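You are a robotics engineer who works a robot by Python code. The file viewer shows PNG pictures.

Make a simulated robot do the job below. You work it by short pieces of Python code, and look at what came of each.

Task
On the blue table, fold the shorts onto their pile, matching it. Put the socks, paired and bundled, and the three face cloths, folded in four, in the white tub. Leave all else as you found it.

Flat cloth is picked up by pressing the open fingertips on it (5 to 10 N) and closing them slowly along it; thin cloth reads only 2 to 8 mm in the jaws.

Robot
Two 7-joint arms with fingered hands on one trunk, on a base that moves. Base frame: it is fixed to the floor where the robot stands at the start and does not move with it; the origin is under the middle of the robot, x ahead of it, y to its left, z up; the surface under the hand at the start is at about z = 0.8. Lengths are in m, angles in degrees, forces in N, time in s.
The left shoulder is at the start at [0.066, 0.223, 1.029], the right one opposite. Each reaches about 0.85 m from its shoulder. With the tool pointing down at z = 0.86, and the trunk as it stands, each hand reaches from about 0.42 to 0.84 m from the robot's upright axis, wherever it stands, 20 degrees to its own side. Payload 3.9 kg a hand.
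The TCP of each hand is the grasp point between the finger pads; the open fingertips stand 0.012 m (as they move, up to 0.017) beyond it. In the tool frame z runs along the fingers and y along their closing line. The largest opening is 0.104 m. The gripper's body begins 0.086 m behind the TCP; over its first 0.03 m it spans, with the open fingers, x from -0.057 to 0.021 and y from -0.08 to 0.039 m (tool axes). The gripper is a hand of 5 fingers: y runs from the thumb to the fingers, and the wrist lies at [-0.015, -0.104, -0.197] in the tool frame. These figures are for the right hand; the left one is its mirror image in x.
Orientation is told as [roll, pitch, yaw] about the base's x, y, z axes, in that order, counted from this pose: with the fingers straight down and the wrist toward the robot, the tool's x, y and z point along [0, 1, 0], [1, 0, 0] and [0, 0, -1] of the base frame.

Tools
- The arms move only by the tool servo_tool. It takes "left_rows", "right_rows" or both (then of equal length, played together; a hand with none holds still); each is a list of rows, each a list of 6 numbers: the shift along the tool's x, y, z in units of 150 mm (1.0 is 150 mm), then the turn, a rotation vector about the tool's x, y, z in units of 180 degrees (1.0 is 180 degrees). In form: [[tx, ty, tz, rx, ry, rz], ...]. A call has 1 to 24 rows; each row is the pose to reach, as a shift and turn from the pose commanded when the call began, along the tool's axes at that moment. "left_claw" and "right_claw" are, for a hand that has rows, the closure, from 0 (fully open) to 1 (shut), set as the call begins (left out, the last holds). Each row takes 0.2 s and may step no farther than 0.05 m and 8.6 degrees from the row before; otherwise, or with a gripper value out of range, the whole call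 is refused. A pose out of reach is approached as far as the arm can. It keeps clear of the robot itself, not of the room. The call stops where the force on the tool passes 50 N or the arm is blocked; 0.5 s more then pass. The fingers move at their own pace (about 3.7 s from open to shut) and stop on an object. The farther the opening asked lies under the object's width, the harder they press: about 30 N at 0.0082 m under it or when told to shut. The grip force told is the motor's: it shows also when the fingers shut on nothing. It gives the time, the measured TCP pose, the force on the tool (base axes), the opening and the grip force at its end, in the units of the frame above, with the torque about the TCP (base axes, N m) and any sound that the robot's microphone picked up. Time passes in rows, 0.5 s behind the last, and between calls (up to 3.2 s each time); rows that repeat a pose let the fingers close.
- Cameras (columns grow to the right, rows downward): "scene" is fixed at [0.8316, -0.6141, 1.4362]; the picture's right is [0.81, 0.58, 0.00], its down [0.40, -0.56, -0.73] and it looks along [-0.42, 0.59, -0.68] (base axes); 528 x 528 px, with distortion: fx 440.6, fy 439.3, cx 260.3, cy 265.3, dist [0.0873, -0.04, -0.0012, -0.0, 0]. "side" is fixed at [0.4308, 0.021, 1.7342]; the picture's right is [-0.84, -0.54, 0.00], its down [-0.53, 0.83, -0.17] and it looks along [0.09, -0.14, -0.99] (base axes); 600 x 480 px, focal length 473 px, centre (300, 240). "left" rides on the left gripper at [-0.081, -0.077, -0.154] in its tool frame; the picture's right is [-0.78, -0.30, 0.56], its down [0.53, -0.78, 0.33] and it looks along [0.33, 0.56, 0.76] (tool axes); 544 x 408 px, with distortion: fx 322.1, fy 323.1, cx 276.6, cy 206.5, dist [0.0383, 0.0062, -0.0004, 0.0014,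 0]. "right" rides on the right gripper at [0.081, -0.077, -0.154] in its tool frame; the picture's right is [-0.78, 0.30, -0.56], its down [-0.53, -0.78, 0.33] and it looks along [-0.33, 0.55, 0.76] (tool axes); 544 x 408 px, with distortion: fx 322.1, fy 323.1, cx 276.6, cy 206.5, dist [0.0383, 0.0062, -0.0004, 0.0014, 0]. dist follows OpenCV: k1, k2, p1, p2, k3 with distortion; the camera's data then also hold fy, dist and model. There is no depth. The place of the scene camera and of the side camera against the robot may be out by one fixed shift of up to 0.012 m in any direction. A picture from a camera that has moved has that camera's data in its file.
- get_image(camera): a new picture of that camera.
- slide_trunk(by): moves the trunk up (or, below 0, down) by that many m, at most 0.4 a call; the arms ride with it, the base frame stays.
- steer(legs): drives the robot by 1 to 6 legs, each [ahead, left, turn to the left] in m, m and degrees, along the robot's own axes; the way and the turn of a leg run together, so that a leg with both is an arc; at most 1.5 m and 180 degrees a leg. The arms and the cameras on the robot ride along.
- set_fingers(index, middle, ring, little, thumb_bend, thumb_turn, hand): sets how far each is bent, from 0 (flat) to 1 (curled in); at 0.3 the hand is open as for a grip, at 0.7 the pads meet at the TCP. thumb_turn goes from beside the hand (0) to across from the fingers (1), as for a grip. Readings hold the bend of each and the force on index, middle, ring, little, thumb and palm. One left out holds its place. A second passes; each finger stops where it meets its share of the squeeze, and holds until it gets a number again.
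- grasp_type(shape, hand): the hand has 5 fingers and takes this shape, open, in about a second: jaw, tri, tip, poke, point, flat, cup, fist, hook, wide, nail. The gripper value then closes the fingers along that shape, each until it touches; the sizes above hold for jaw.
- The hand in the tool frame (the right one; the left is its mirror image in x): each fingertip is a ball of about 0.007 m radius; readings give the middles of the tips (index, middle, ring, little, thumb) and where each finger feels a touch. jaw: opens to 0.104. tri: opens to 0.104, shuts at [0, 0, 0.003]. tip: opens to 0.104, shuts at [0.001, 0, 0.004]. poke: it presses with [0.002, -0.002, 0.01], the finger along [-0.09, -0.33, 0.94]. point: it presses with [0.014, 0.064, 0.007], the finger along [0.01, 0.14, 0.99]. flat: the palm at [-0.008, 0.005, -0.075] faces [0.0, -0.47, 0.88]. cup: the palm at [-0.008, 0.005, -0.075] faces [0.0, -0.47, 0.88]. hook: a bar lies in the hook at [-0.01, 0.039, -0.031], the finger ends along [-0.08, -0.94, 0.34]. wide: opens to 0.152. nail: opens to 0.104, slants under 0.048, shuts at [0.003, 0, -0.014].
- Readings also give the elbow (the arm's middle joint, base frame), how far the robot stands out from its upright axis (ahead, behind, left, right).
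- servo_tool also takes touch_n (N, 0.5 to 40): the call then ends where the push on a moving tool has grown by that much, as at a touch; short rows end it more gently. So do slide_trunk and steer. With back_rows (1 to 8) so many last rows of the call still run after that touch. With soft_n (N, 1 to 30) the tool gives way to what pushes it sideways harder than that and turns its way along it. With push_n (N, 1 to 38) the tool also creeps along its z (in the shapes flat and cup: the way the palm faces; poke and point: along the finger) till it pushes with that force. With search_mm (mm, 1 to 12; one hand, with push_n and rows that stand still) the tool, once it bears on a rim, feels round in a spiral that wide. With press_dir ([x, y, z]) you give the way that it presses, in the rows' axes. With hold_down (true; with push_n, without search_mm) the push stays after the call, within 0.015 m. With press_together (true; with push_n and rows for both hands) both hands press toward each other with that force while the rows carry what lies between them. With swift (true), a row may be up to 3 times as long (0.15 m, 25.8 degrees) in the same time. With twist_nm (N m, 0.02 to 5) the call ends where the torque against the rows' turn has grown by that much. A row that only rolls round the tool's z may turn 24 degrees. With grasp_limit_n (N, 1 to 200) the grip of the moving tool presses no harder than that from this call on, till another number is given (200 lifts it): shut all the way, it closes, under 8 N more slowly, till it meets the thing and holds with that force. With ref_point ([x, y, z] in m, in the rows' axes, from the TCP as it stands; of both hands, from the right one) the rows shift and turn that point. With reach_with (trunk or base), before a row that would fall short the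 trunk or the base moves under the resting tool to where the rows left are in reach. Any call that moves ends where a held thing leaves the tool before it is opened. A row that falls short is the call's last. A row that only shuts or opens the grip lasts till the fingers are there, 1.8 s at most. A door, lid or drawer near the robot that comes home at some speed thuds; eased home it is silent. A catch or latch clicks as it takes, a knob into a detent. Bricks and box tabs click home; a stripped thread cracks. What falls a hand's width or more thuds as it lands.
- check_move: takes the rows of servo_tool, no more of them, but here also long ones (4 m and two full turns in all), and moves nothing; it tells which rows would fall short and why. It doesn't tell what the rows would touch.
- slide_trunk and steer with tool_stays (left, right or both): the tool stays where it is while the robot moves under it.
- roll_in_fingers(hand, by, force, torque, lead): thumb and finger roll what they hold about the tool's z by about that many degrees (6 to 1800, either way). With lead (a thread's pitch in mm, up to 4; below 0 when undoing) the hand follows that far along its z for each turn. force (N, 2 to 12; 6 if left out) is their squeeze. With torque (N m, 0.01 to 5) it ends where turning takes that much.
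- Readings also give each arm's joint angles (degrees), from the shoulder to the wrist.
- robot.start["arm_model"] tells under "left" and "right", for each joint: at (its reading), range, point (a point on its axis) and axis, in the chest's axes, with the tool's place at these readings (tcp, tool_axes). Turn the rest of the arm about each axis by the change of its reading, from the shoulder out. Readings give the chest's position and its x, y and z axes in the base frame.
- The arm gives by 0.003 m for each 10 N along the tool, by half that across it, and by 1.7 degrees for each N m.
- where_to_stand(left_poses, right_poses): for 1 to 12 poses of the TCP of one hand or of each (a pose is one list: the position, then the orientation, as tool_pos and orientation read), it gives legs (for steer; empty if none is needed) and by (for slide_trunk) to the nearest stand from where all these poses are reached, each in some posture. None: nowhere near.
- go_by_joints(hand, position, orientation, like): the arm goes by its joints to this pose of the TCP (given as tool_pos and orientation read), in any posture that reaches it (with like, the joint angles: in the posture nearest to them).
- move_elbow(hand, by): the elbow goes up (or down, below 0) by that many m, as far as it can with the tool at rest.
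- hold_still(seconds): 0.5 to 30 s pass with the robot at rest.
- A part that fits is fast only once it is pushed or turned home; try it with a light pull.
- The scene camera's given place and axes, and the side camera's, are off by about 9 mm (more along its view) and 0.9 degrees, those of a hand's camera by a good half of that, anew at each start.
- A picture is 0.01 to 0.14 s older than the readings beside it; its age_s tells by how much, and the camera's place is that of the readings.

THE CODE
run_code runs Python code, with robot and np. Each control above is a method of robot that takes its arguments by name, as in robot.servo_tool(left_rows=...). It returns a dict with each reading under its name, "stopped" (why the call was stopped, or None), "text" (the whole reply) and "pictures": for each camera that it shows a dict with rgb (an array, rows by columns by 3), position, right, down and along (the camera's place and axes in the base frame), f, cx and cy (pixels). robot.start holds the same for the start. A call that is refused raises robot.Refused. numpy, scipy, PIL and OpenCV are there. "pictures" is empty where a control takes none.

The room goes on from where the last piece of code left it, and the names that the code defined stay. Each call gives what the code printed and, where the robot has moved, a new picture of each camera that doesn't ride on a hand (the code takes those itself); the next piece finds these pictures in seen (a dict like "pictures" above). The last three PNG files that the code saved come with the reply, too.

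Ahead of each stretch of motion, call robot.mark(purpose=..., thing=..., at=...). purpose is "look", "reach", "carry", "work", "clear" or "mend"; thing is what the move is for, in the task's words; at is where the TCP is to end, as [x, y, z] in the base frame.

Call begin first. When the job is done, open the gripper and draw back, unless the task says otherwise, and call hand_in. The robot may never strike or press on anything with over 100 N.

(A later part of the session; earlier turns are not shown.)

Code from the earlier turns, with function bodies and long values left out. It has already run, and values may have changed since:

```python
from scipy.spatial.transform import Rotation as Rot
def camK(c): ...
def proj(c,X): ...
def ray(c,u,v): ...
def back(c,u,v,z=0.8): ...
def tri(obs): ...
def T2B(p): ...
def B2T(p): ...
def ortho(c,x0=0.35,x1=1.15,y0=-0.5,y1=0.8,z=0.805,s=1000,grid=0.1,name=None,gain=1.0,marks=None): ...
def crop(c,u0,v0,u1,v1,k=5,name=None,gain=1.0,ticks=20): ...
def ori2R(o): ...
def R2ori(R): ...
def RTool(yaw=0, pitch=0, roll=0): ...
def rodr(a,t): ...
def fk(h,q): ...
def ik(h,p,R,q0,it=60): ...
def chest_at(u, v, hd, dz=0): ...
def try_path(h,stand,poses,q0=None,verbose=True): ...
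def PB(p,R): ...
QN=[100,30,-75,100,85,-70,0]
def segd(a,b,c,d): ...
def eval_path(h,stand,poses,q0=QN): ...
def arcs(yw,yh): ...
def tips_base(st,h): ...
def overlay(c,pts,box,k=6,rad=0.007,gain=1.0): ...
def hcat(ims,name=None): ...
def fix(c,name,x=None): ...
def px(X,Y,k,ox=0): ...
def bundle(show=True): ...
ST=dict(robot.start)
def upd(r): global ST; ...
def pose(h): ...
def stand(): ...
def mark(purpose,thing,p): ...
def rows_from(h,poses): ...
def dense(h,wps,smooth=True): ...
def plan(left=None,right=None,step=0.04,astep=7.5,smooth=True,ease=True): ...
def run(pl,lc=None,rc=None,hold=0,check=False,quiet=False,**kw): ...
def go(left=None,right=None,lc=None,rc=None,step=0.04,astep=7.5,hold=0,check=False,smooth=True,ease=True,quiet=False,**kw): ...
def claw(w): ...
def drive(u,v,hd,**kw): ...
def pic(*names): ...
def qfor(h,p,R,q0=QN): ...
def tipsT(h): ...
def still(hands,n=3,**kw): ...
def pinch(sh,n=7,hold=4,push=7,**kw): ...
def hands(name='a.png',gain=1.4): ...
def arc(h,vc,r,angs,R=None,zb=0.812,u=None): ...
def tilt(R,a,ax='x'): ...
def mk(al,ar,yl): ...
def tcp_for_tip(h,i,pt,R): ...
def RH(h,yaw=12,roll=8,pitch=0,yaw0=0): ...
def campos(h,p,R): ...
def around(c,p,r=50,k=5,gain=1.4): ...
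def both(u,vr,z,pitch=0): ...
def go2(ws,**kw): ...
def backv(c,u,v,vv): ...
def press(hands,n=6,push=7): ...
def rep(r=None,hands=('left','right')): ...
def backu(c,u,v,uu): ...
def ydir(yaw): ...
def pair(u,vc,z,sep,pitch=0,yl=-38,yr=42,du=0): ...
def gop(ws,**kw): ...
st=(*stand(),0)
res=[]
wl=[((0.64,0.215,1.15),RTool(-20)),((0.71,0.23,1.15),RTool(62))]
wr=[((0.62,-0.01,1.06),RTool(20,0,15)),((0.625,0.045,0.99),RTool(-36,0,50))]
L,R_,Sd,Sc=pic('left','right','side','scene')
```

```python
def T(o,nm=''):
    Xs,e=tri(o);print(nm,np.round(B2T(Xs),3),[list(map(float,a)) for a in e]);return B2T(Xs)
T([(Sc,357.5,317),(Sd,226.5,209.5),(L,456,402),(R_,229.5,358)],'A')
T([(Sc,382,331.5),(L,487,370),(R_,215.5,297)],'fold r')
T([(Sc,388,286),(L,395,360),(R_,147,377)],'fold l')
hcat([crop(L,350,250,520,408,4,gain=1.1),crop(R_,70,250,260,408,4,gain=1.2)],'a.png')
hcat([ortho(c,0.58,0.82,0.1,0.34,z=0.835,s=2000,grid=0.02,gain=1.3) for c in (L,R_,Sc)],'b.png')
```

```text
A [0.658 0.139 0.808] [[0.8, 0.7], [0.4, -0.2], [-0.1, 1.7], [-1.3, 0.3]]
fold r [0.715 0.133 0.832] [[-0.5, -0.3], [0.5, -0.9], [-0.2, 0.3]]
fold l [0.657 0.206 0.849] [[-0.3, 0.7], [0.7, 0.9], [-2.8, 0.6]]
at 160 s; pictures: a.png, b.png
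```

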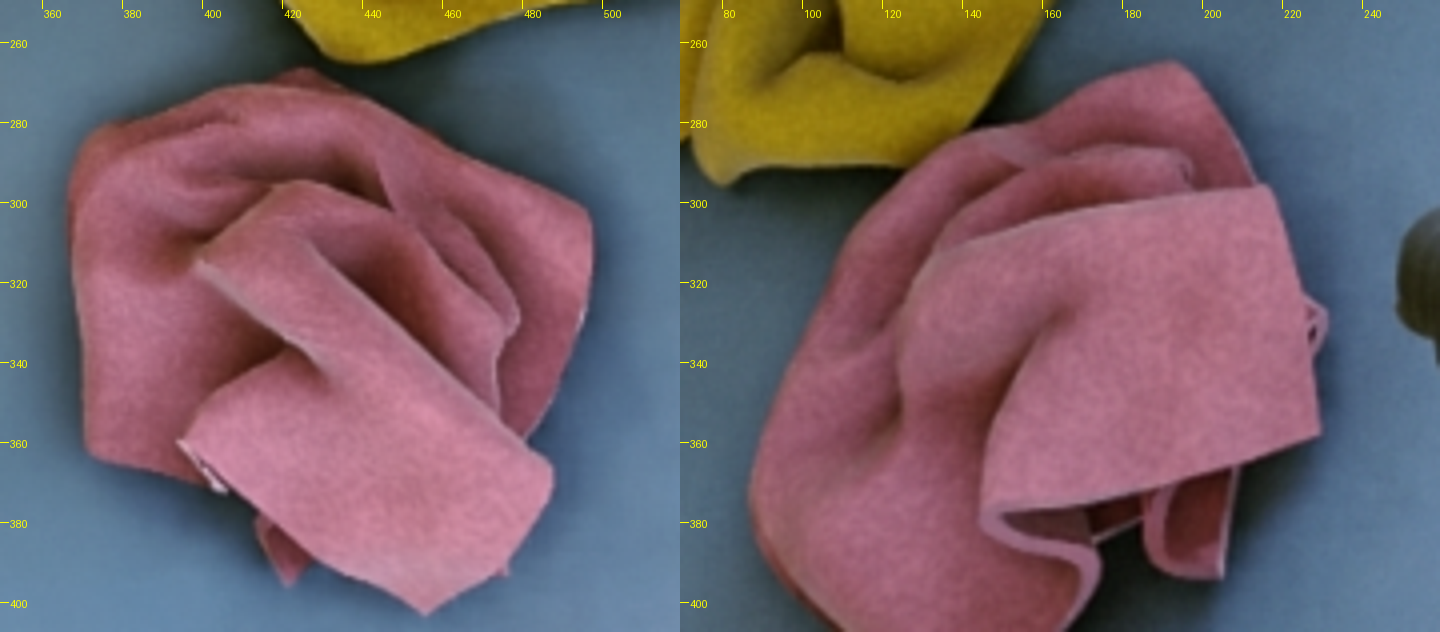

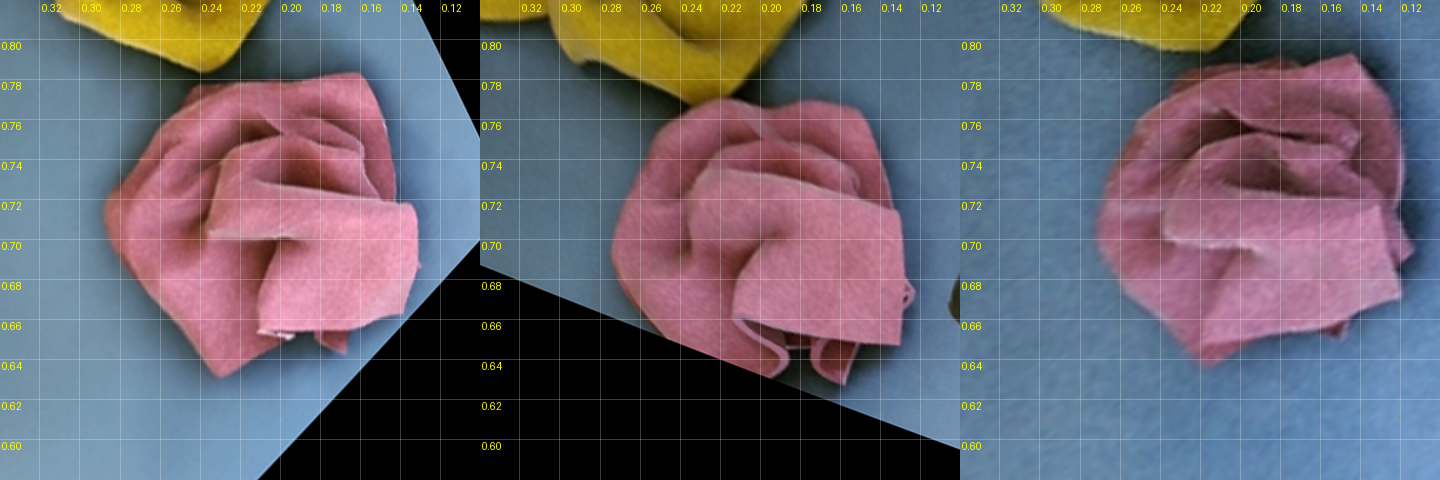

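```python
def thumb_tcp(pt,R,w): return np.array(pt)-R@np.array([0,-(w/2+0.0075),0.003])
A=np.array([0.658,0.139,0]);Rg=RTool(42,-36);W=0.065
p1=thumb_tcp(A-0.016*ydir(42)+[0,0,0.8095],Rg,W)
wl=[((0.68,0.3,1.13),RTool(20)),((0.64,0.42,1.02),RTool(-35)),((0.64,0.44,0.97),RTool(-40))]
wr=[((0.63,0.07,0.95),RTool(10,-10,25)),(p1+[-0.008,-0.008,0.04],Rg),(p1+[0,0,0.006],Rg)]
print(p1,qfor('right',p1,Rg,ST['right_joint angles']))
go(left=wl,right=wr,check=True)
```

```text
[0.66884793 0.14876752 0.83543846] (array([ 93.43393821,  28.53513255, -99.3061216 , 112.62911826,
         2.81737532, -52.76681256,  88.85514074]), np.float64(2.6360620535319324e-16), array([[ 0.21412039, -0.14127738,  1.03009599],
       [ 0.22640233, -0.20968058,  1.03016494],
       [ 0.31893196, -0.2407721 ,  1.01844199],
       [ 0.54046003, -0.29475632,  0.98649457],
       [ 0.55039835, -0.19837178,  0.96686092],
       [ 0.52996327,  0.0034863 ,  0.9336286 ],
       [ 0.56904166,  0.03873168,  0.91752074]]))
every row is in reach
left fingertips at the last pose, as now bent (base frame): [[0.744, 0.197, 0.967], [0.765, 0.199, 0.963], [0.776, 0.209, 0.968], [0.79, 0.215, 0.981], [0.755, 0.2, 0.969]]
right fingertips at the last pose, as now bent (base frame): [[0.703, -0.069, 0.856], [0.71, -0.084, 0.857], [0.715, -0.101, 0.86], [0.716, -0.116, 0.872], [0.657, -0.094, 0.82]]
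at 160 s; pictures: scene, side
```

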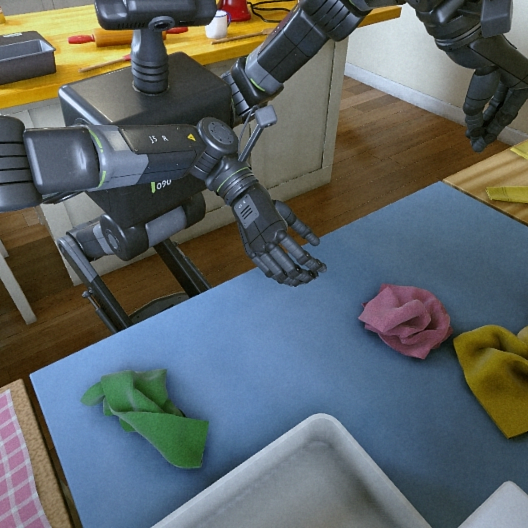

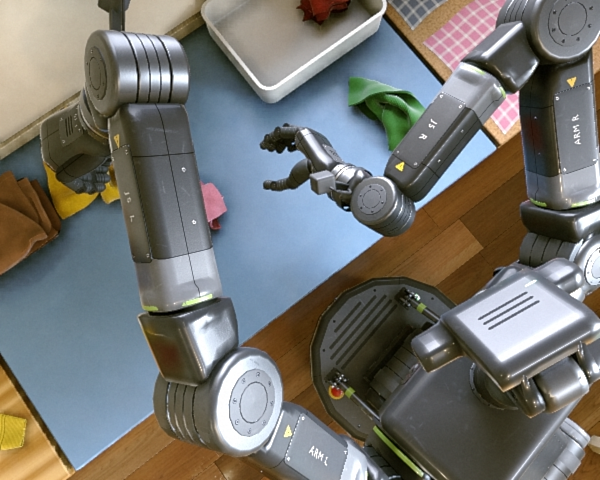

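```python
mark('mend','pink face cloth',p1)
r=go(left=wl,right=wr,lc=claw(0.055),rc=claw(W),step=0.03)
r=go(right=[(p1+[0,0,-0.006],Rg)],step=0.004,touch_n=1.5,ease=False)
print(np.round(tipsT('right'),4))
L,R_,Sc=pic('left','right','scene')
hcat([around(R_,[0.66,0.14,0.82],110,3),around(Sc,[0.66,0.14,0.82],55,6),around(L,[0.66,0.14,0.82],80,3)],'a.png')
```

```text
left t=164.1 [0.6392 0.4411 0.9688] rpy [ -0.4  -0.3 -40. ] F [ 0.  -0.4  0.6] w 0.0547 g 0.1 q [ 124   58 -101   73  121  -72  -36] elb [0.27 0.52 1.1 ]
right t=164.1 [0.6688 0.1495 0.8414] rpy [  0.  -36.   41.7] F [0.2 0.4 0.4] w 0.0654 g 0.2 q [ 113   23 -120  113    1  -53  112] elb [ 0.55 -0.26  1.08]
STOPPED: stopped in row 3 (right hand): the force on the tool changed by as much as was asked; the commanded pose now lies on the row's line, as far along as the tool got
  > stopped in row 3 (right hand): the force on the tool changed by as much as was asked; the commanded pose now lies on the row's line, as far along as the tool got
right t=165.3 [0.6689 0.1492 0.8355] rpy [ -0.1 -35.9  42.2] F [0.3 0.3 0.7] w 0.065 g 0.0 q [ 112   23 -120  113    0  -52  112] elb [ 0.55 -0.27  1.07]
[[0.6899 0.1764 0.8552]
 [0.7014 0.1638 0.8558]
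 [0.7114 0.1498 0.8592]
 [0.7176 0.135  0.8706]
 [0.6463 0.1282 0.8103]]
at 165 s; pictures: scene, side, a.png
```

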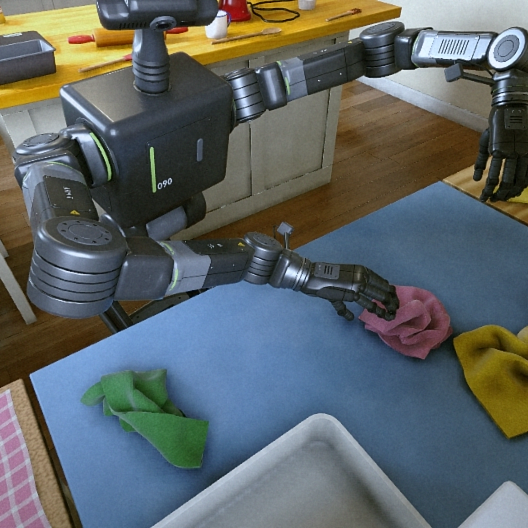

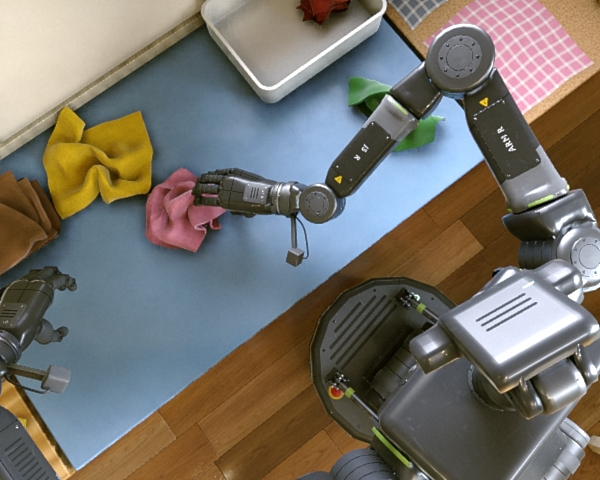

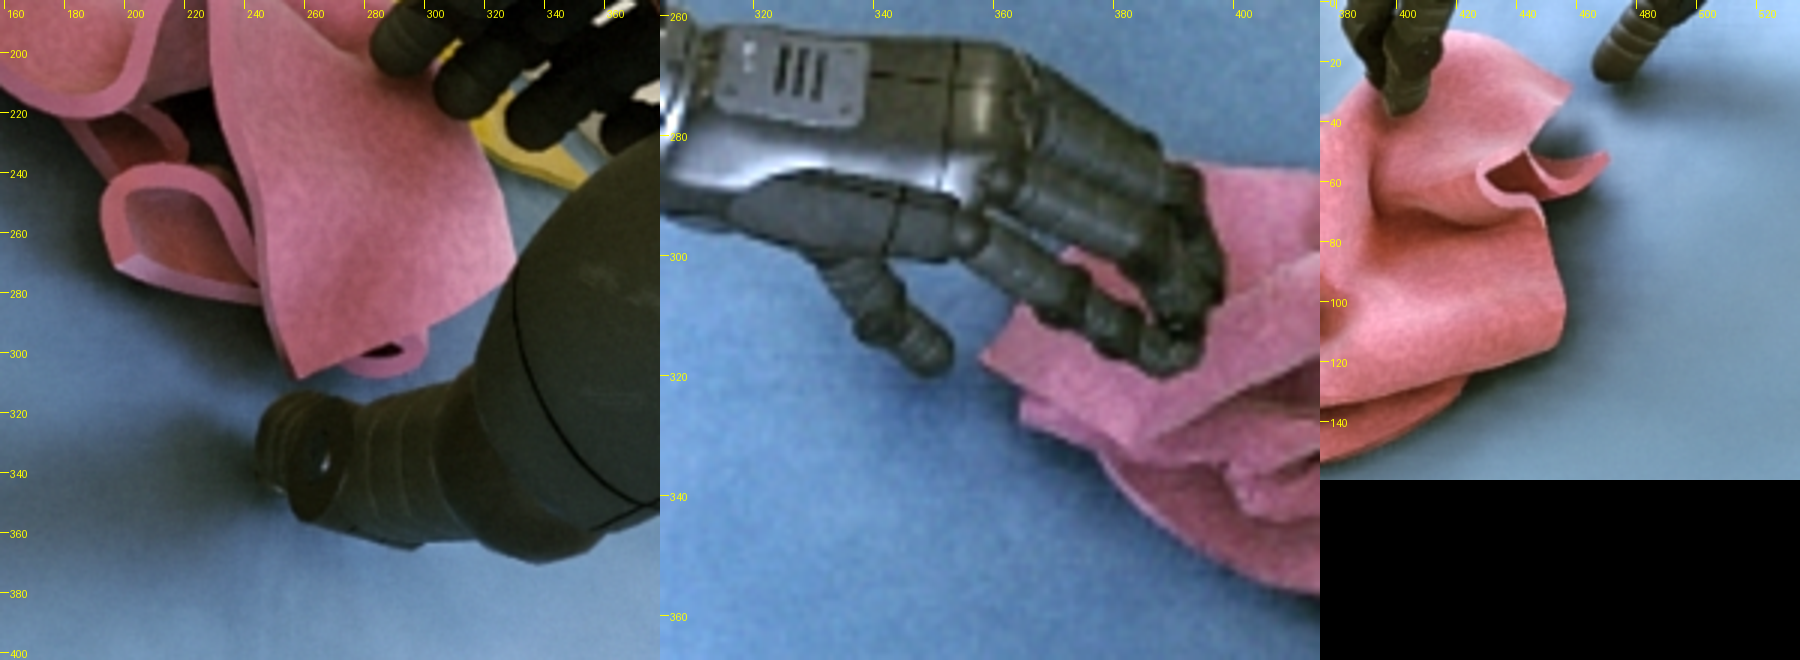

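```python
p,R=pose('right')
r=go(right=[(p+0.042*ydir(45)+[0,0,0.0005],Rg)],step=0.007)
L,R_,Sc=pic('left','right','scene')
hcat([around(R_,[0.68,0.16,0.82],110,3),around(Sc,[0.66,0.14,0.82],55,6),around(L,[0.66,0.14,0.82],80,3)],'a.png')
```

```text
right t=167.1 [0.6984 0.1787 0.8364] rpy [  0.  -35.9  42.2] F [-0.7  0.4  0.1] w 0.0661 g 0.1 q [ 111   18 -119  104    2  -47  111] elb [ 0.55 -0.24  1.07]
at 167 s; pictures: scene, side, a.png
```

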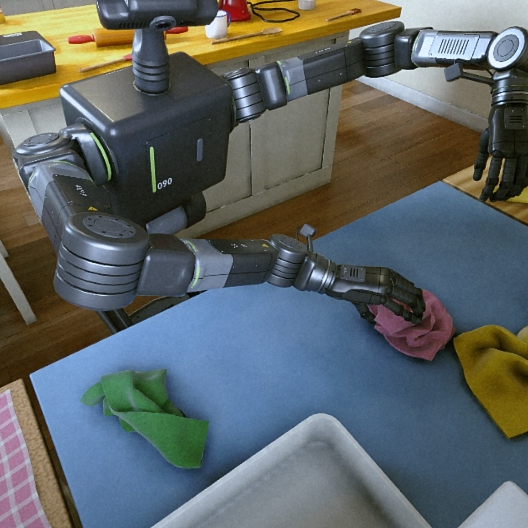

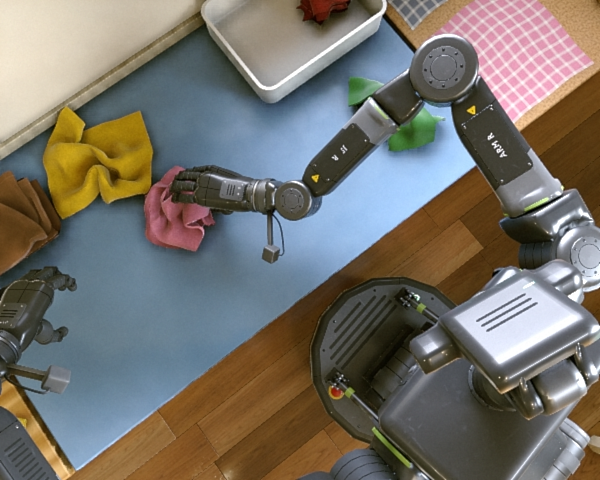

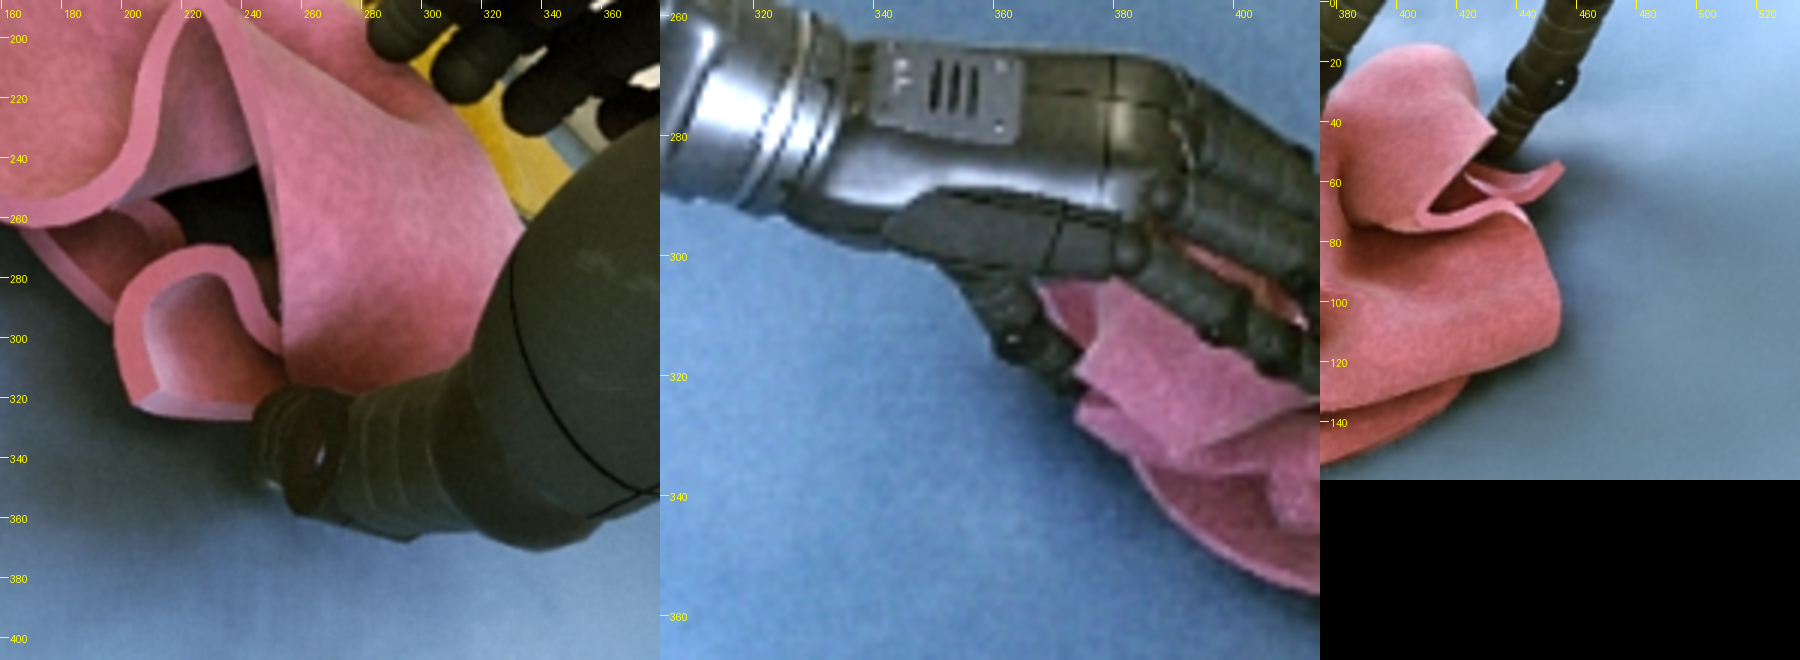

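```python
p,R=pose('right')
r=pinch({'right':-0.008*ydir(42)+[0,0,0.003]},n=11,hold=4,push=0)
print(ST['right_fingertips'])
L,R_,Sc=pic('left','right','scene')
hcat([around(R_,[0.69,0.17,0.835],110,3),around(Sc,[0.66,0.14,0.82],55,6),around(L,[0.66,0.14,0.82],80,3)],'a.png')
```

```text
right t=172.7 [0.6925 0.1739 0.8391] rpy [  0.  -36.   42.2] F [0.2 0.5 0.1] w 0.0 g 30.0 q [ 111   19 -119  106    2  -48  111] elb [ 0.55 -0.24  1.07]
[[0.006, 0.0018, 0.0041], [-0.0093, 0.0063, 0.0044], [-0.0272, 0.0002, 0.0], [-0.0428, 0.0018, -0.0123], [0.0016, -0.0152, 0.0046]]
at 173 s; pictures: scene, side, a.png
```

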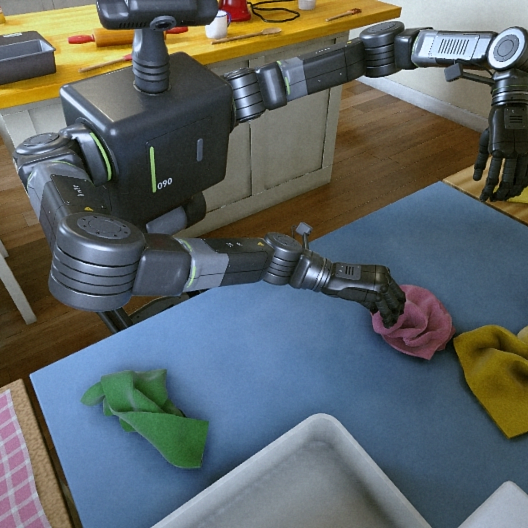

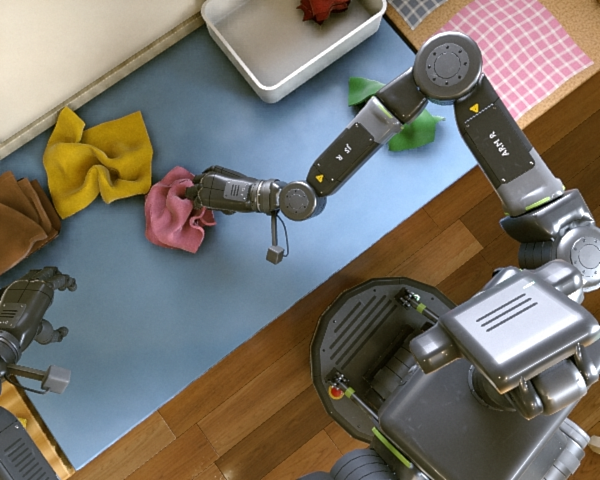

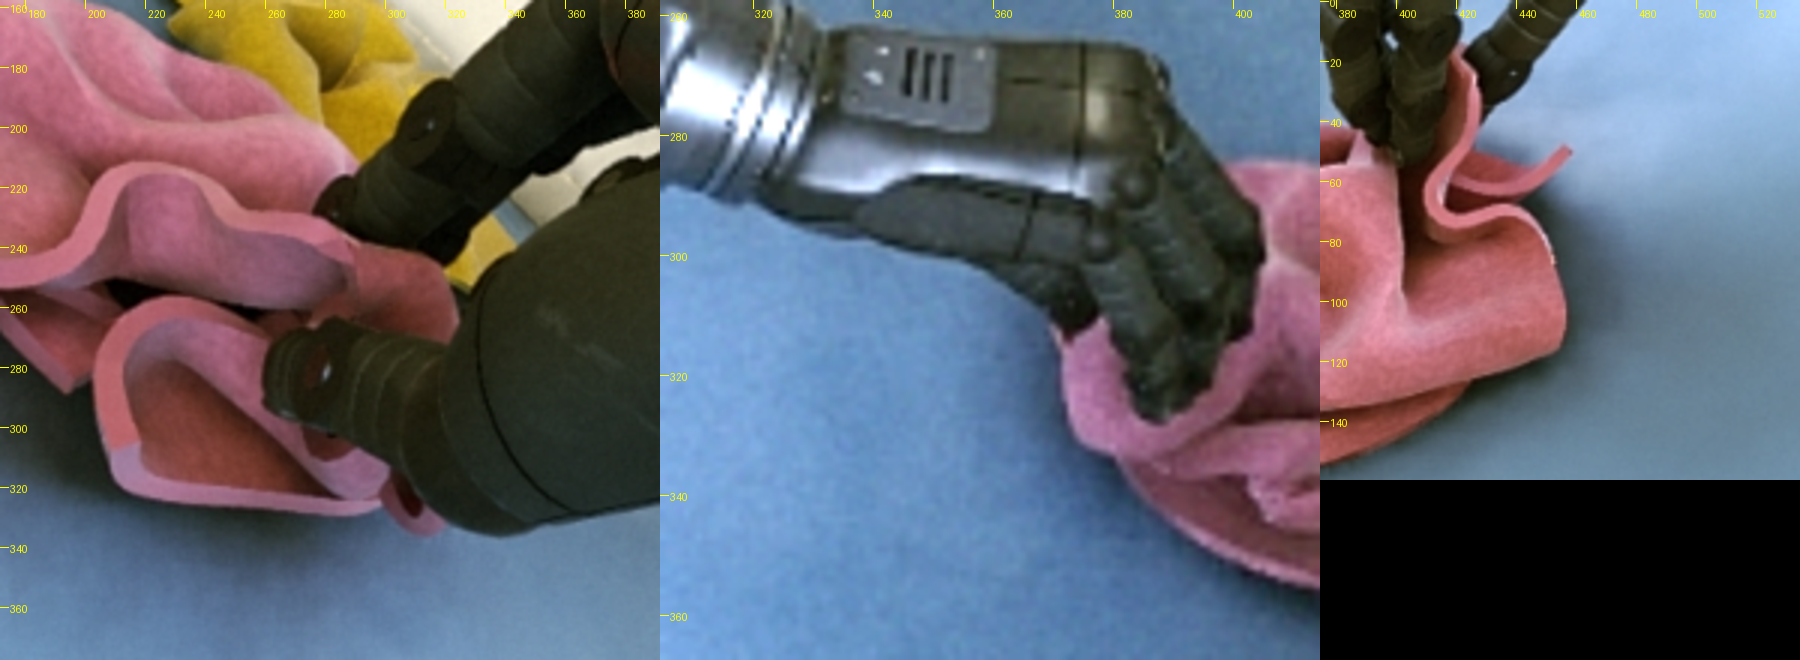

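```python
wr=[((0.68,0.16,0.92),RTool(42,-25)),((0.60,0.06,1.12),RTool(42,-5))]
go(right=wr,check=True)
mark('work','pink face cloth',wr[-1][0])
r=go(right=wr,step=0.022)
print(ST['right_fingertips'])
L,R_,Sc,Sd=pic('left','right','scene','side')
hcat([crop(R_,100,150,450,408,2,gain=1.2),around(Sc,[0.6,0.06,0.97],110,3),around(Sd,[0.6,0.06,0.9],80,3)],'a.png')
crop(L,0,0,544,408,2,'b.png',gain=1.1)
```

```text
every row is in reach
right fingertips at the last pose, as now bent (base frame): [[0.585, -0.14, 1.116], [0.594, -0.153, 1.116], [0.595, -0.173, 1.12], [0.602, -0.186, 1.132], [0.571, -0.151, 1.115]]
right t=177.1 [0.6002 0.0589 1.1198] rpy [-0. -5. 42.] F [0.2 0.5 0. ] w 0.0 g 29.8 q [ 154   30 -105   99  111  -62   39] elb [ 0.43 -0.32  1.26]
[[0.0057, 0.0017, 0.0047], [-0.0097, 0.0041, 0.0055], [-0.0272, 0.0002, 0.0], [-0.0428, 0.0018, -0.0123], [0.0001, -0.0154, 0.0036]]
at 178 s; pictures: scene, side, a.png, b.png
```

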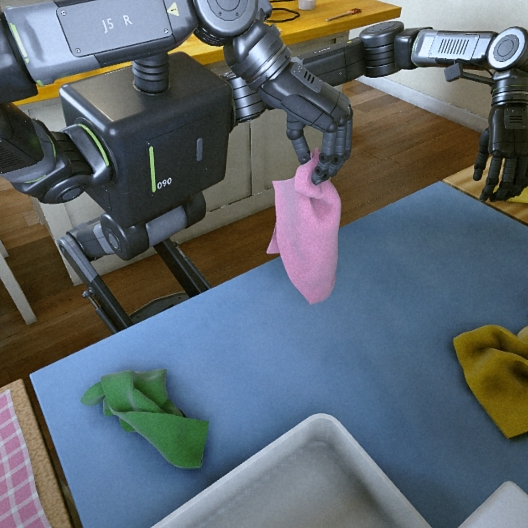

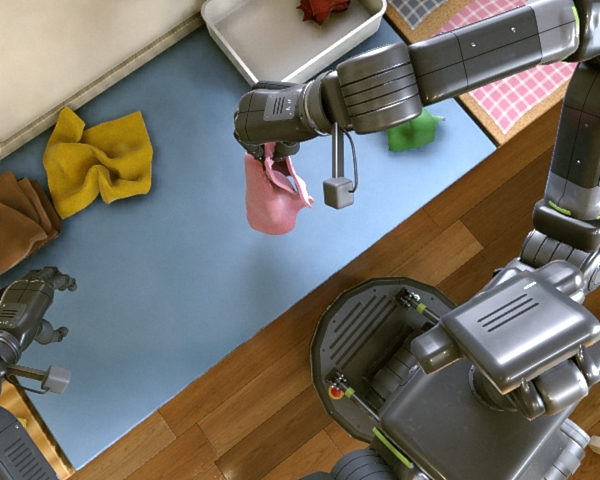

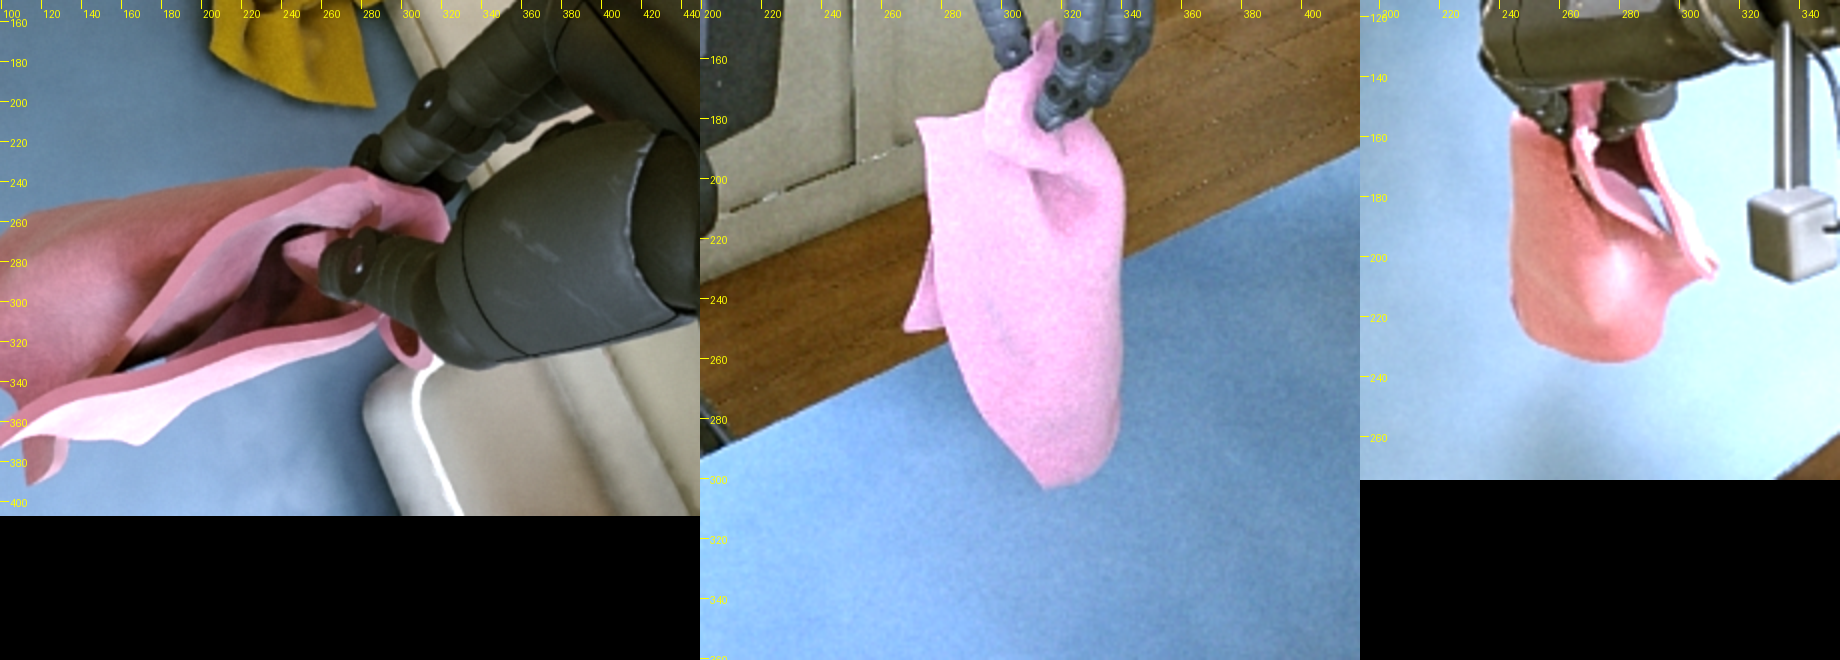

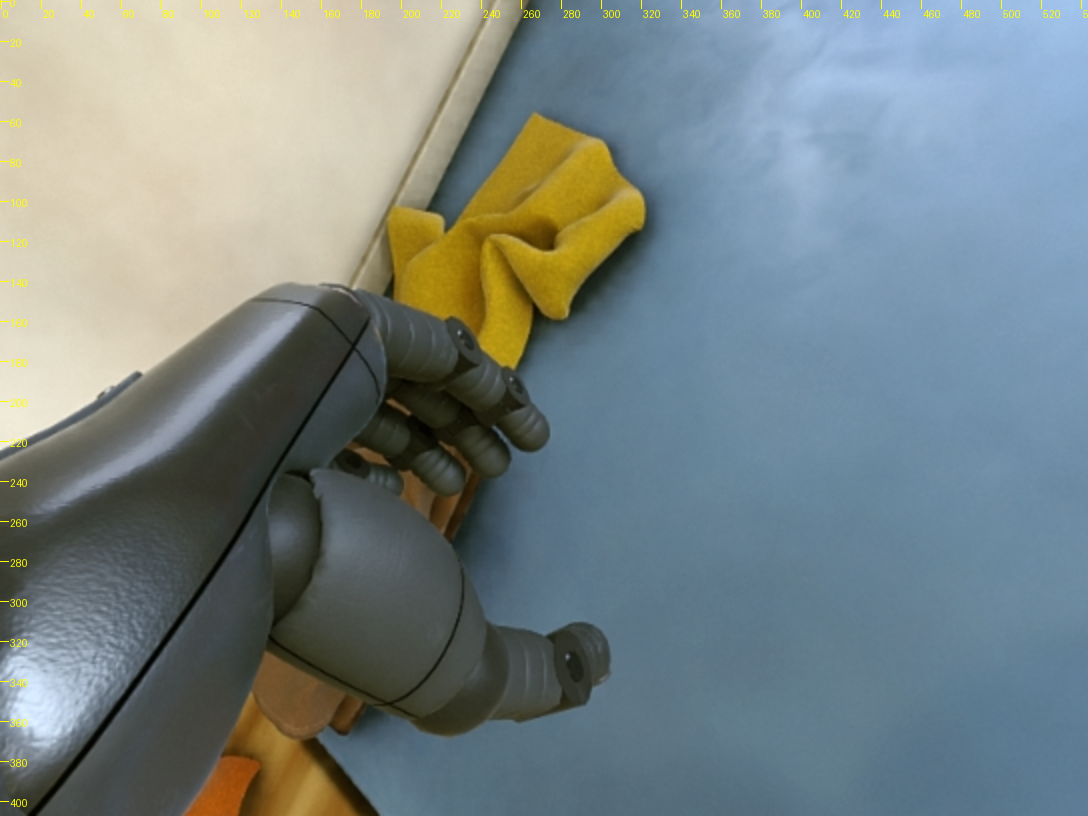

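```python
T([(Sc,272,180),(Sd,313,203)],'C');print([np.round(backu(Sc,314,303,uu),3) for uu in(0.57,0.59,0.61)])
wr=[((0.53,-0.04,1.09),RTool(45,0)),((0.59,0.0,1.055),RTool(45,0)),((0.68,0.055,0.98),RTool(45,4)),((0.76,0.105,0.88),RTool(45,10)),((0.785,0.12,0.835),RTool(45,12))]
go(right=wr,check=True)
mark('work','pink face cloth',wr[-1][0])
r=go(right=wr,step=0.022)
L,R_,Sc,Sd=pic('left','right','scene','side')
hcat([ortho(c,0.43,0.9,-0.2,0.3,z=0.81,s=1200,grid=0.05,gain=1.2) for c in (Sd,Sc,L)],'a.png')
```

```text
C [0.516 0.044 1.065] [[-0.4, -0.0], [-0.4, 0.0]]
[array([0.57 , 0.111, 0.787]), array([0.59 , 0.091, 0.818]), array([0.61 , 0.071, 0.849])]
every row is in reach
right fingertips at the last pose, as now bent (base frame): [[0.777, -0.146, 0.831], [0.786, -0.159, 0.83], [0.791, -0.177, 0.835], [0.802, -0.188, 0.847], [0.765, -0.158, 0.834]]
right t=185.0 [0.7851 0.1211 0.8357] rpy [ 0.2 11.8 45.2] F [-0.   0.3  1.1] w 0.0 g 29.8 q [ 109    5 -103   48  101  -61    7] elb [ 0.55 -0.16  1.07]
at 185 s; pictures: scene, side, a.png
```

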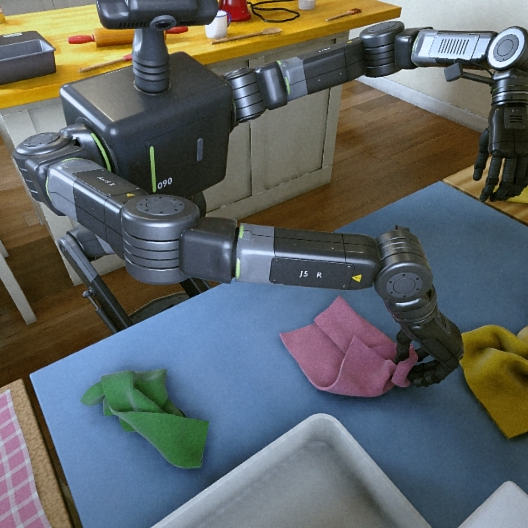

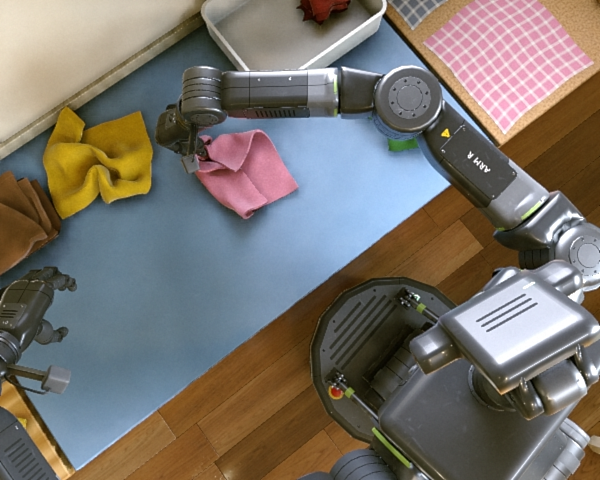

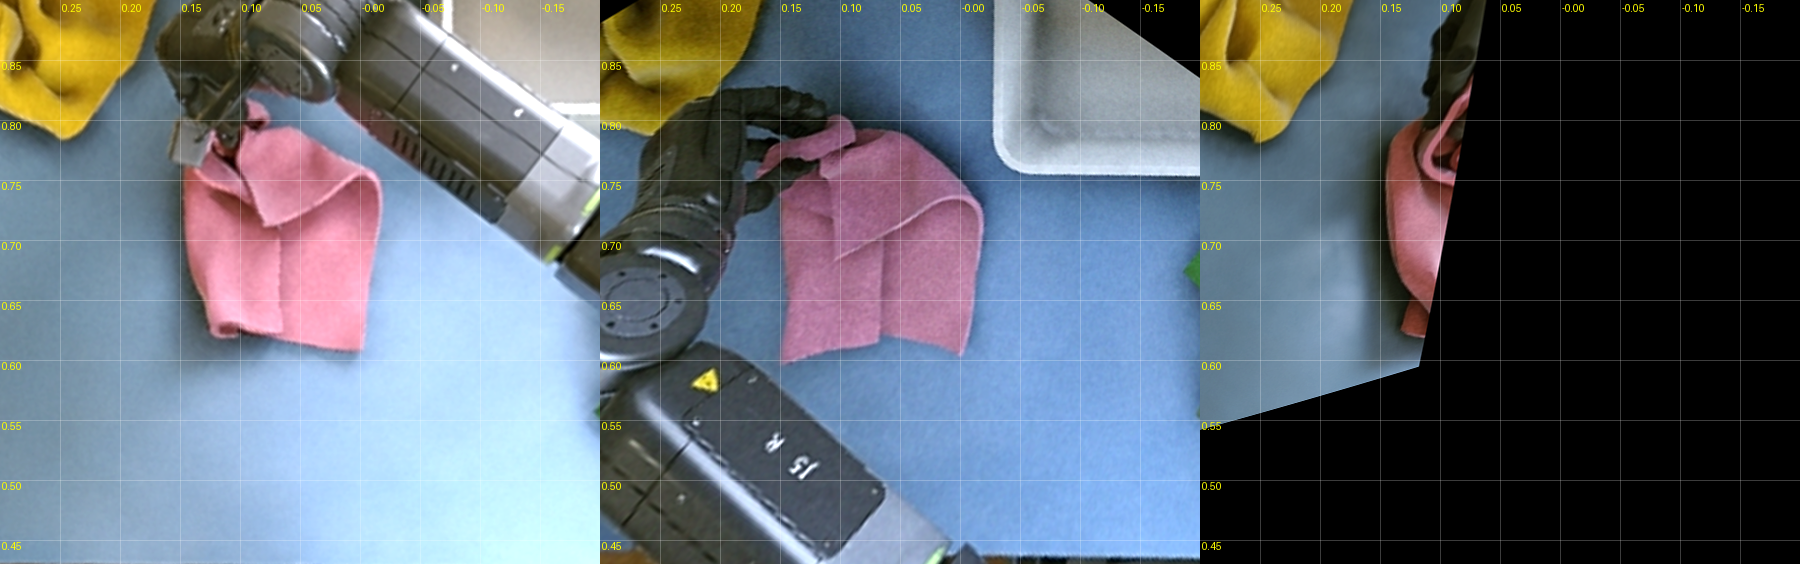

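```python
p,R=pose('right')
mark('clear','pink face cloth',p+[0,0,0.08])
r=run({'right':[(p+np.array([0.008,0.008,0.008])*(i+1)/7,R) for i in range(7)]},rc=claw(0.05),quiet=True)
wr=[((0.79,0.12,0.92),RTool(45,8)),((0.68,0.02,0.92),RTool(45)),((0.63,0.005,0.875),RTool(45))]
wl=[((0.64,0.40,0.96),RTool(-45)),((0.64,0.3,0.93),RTool(-55)),((0.635,0.21,0.90),RTool(-65))]
mark('reach','pink face cloth',wr[-1][0])
r=go(left=wl,right=wr,step=0.03)
L,R_,Sc,Sd=pic('left','right','scene','side')
hcat([ortho(c,0.55,0.87,-0.06,0.24,z=0.812,s=1500,grid=0.05,gain=1.2) for c in (Sd,Sc,L,R_)],'a.png')
hcat([crop(L,150,0,544,408,2,gain=1.1),crop(R_,0,0,400,408,2,gain=1.1)],'b.png')
```

```text
left t=190.9 [0.6346 0.2089 0.8999] rpy [ -0.    0.1 -64.9] F [-0.1  0.1  0.6] w 0.0547 g 0.1 q [116  43 -99  92 120 -58 -33] elb [0.35 0.48 1.09]
right t=190.9 [0.6292 0.006  0.8745] rpy [ 0.2 -0.1 44.6] F [0.2 0.5 0. ] w 0.0502 g 0.1 q [ 124   42 -110  117   76  -51   48] elb [ 0.5  -0.37  1.13]
at 191 s; pictures: scene, side, a.png, b.png
```

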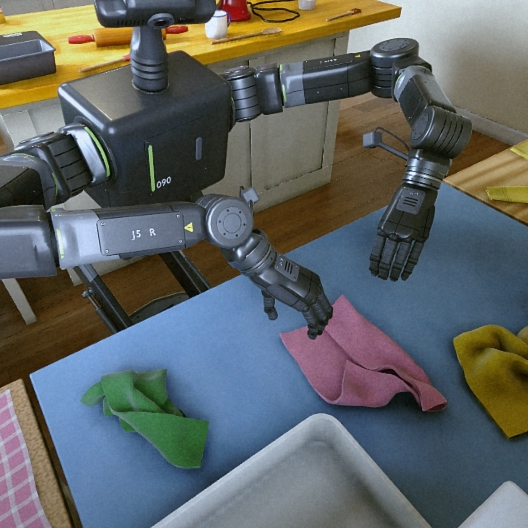

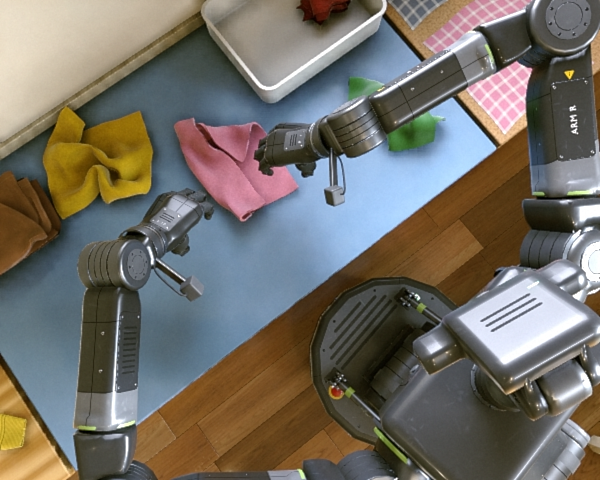

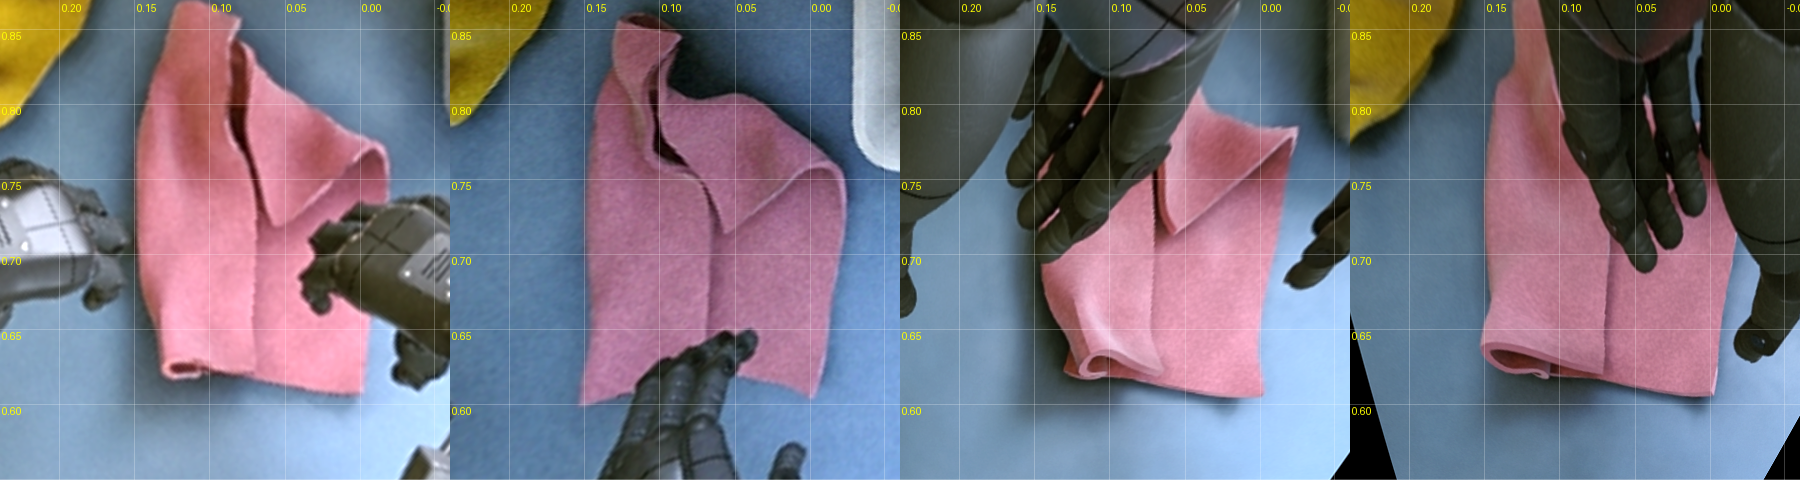

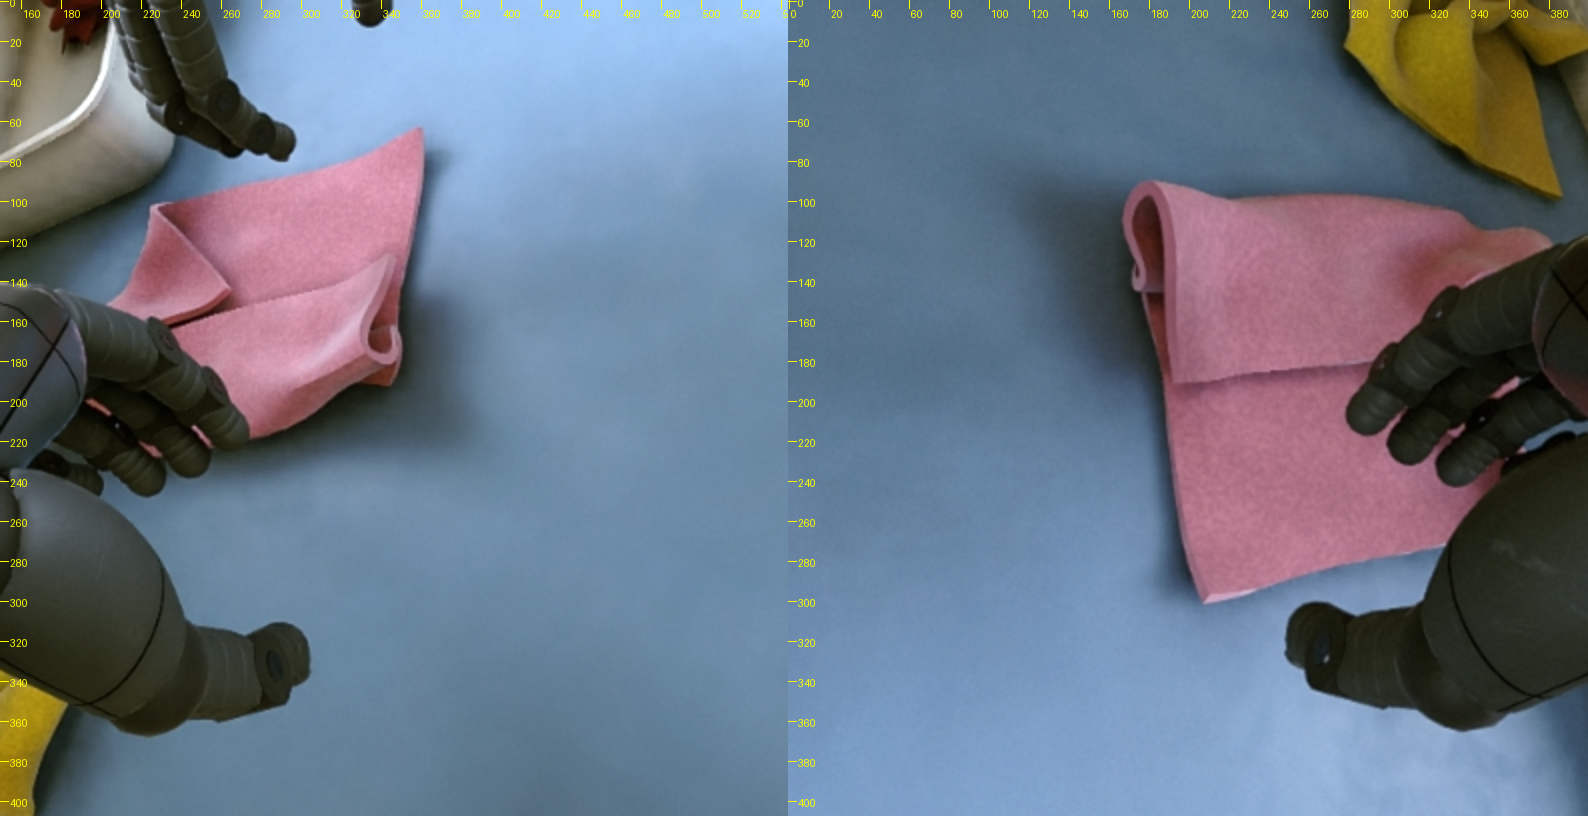

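```python
Rl=RTool(-86)
wl=[((0.638,0.15,0.885),RTool(-80)),((0.637,0.113,0.85),Rl),((0.637,0.113,0.82),Rl)]
wr=[((0.615,-0.035,0.875),RTool(45)),((0.612,-0.05,0.875),RTool(45)),((0.612,-0.05,0.875),RTool(45))]
mark('work','pink face cloth',(0.637,0.28,0.82))
r=go(left=wl,right=wr,lc=0,step=0.018)
Lg=pic('left')
r=go(left=[((0.637,0.135,0.8195),Rl),((0.635,0.29,0.819),Rl)],step=0.014)
L,R_,Sc,Sd=pic('left','right','scene','side')
hcat([ortho(c,0.53,0.88,-0.06,0.34,z=0.81,s=1400,grid=0.05,gain=1.2) for c in (Sd,Sc,L)],'a.png')
hcat([crop(Lg,100,0,544,408,2,gain=1.1),crop(L,100,0,544,408,2,gain=1.1)],'b.png')
```

```text
left t=193.8 [0.6377 0.1128 0.8201] rpy [ -0.1   0.  -86. ] F [ 0.1 -0.1  0.6] w 0.0958 g 0.0 q [106  28 -98  84 122 -58 -51] elb [0.42 0.42 1.05]
right t=193.8 [ 0.6118 -0.0504  0.8752] rpy [-0.2 -0.1 45.1] F [0.2 0.4 0.2] w 0.0502 g 0.1 q [ 128   53 -112  124   78  -51   43] elb [ 0.46 -0.42  1.12]
left t=197.2 [0.6347 0.2909 0.8188] rpy [ -0.1  -0.1 -86. ] F [0.3 0.  0.6] w 0.0958 g 0.0 q [103  45 -95  76 127 -72 -72] elb [0.35 0.48 1.03]
at 198 s; pictures: scene, side, a.png, b.png
```

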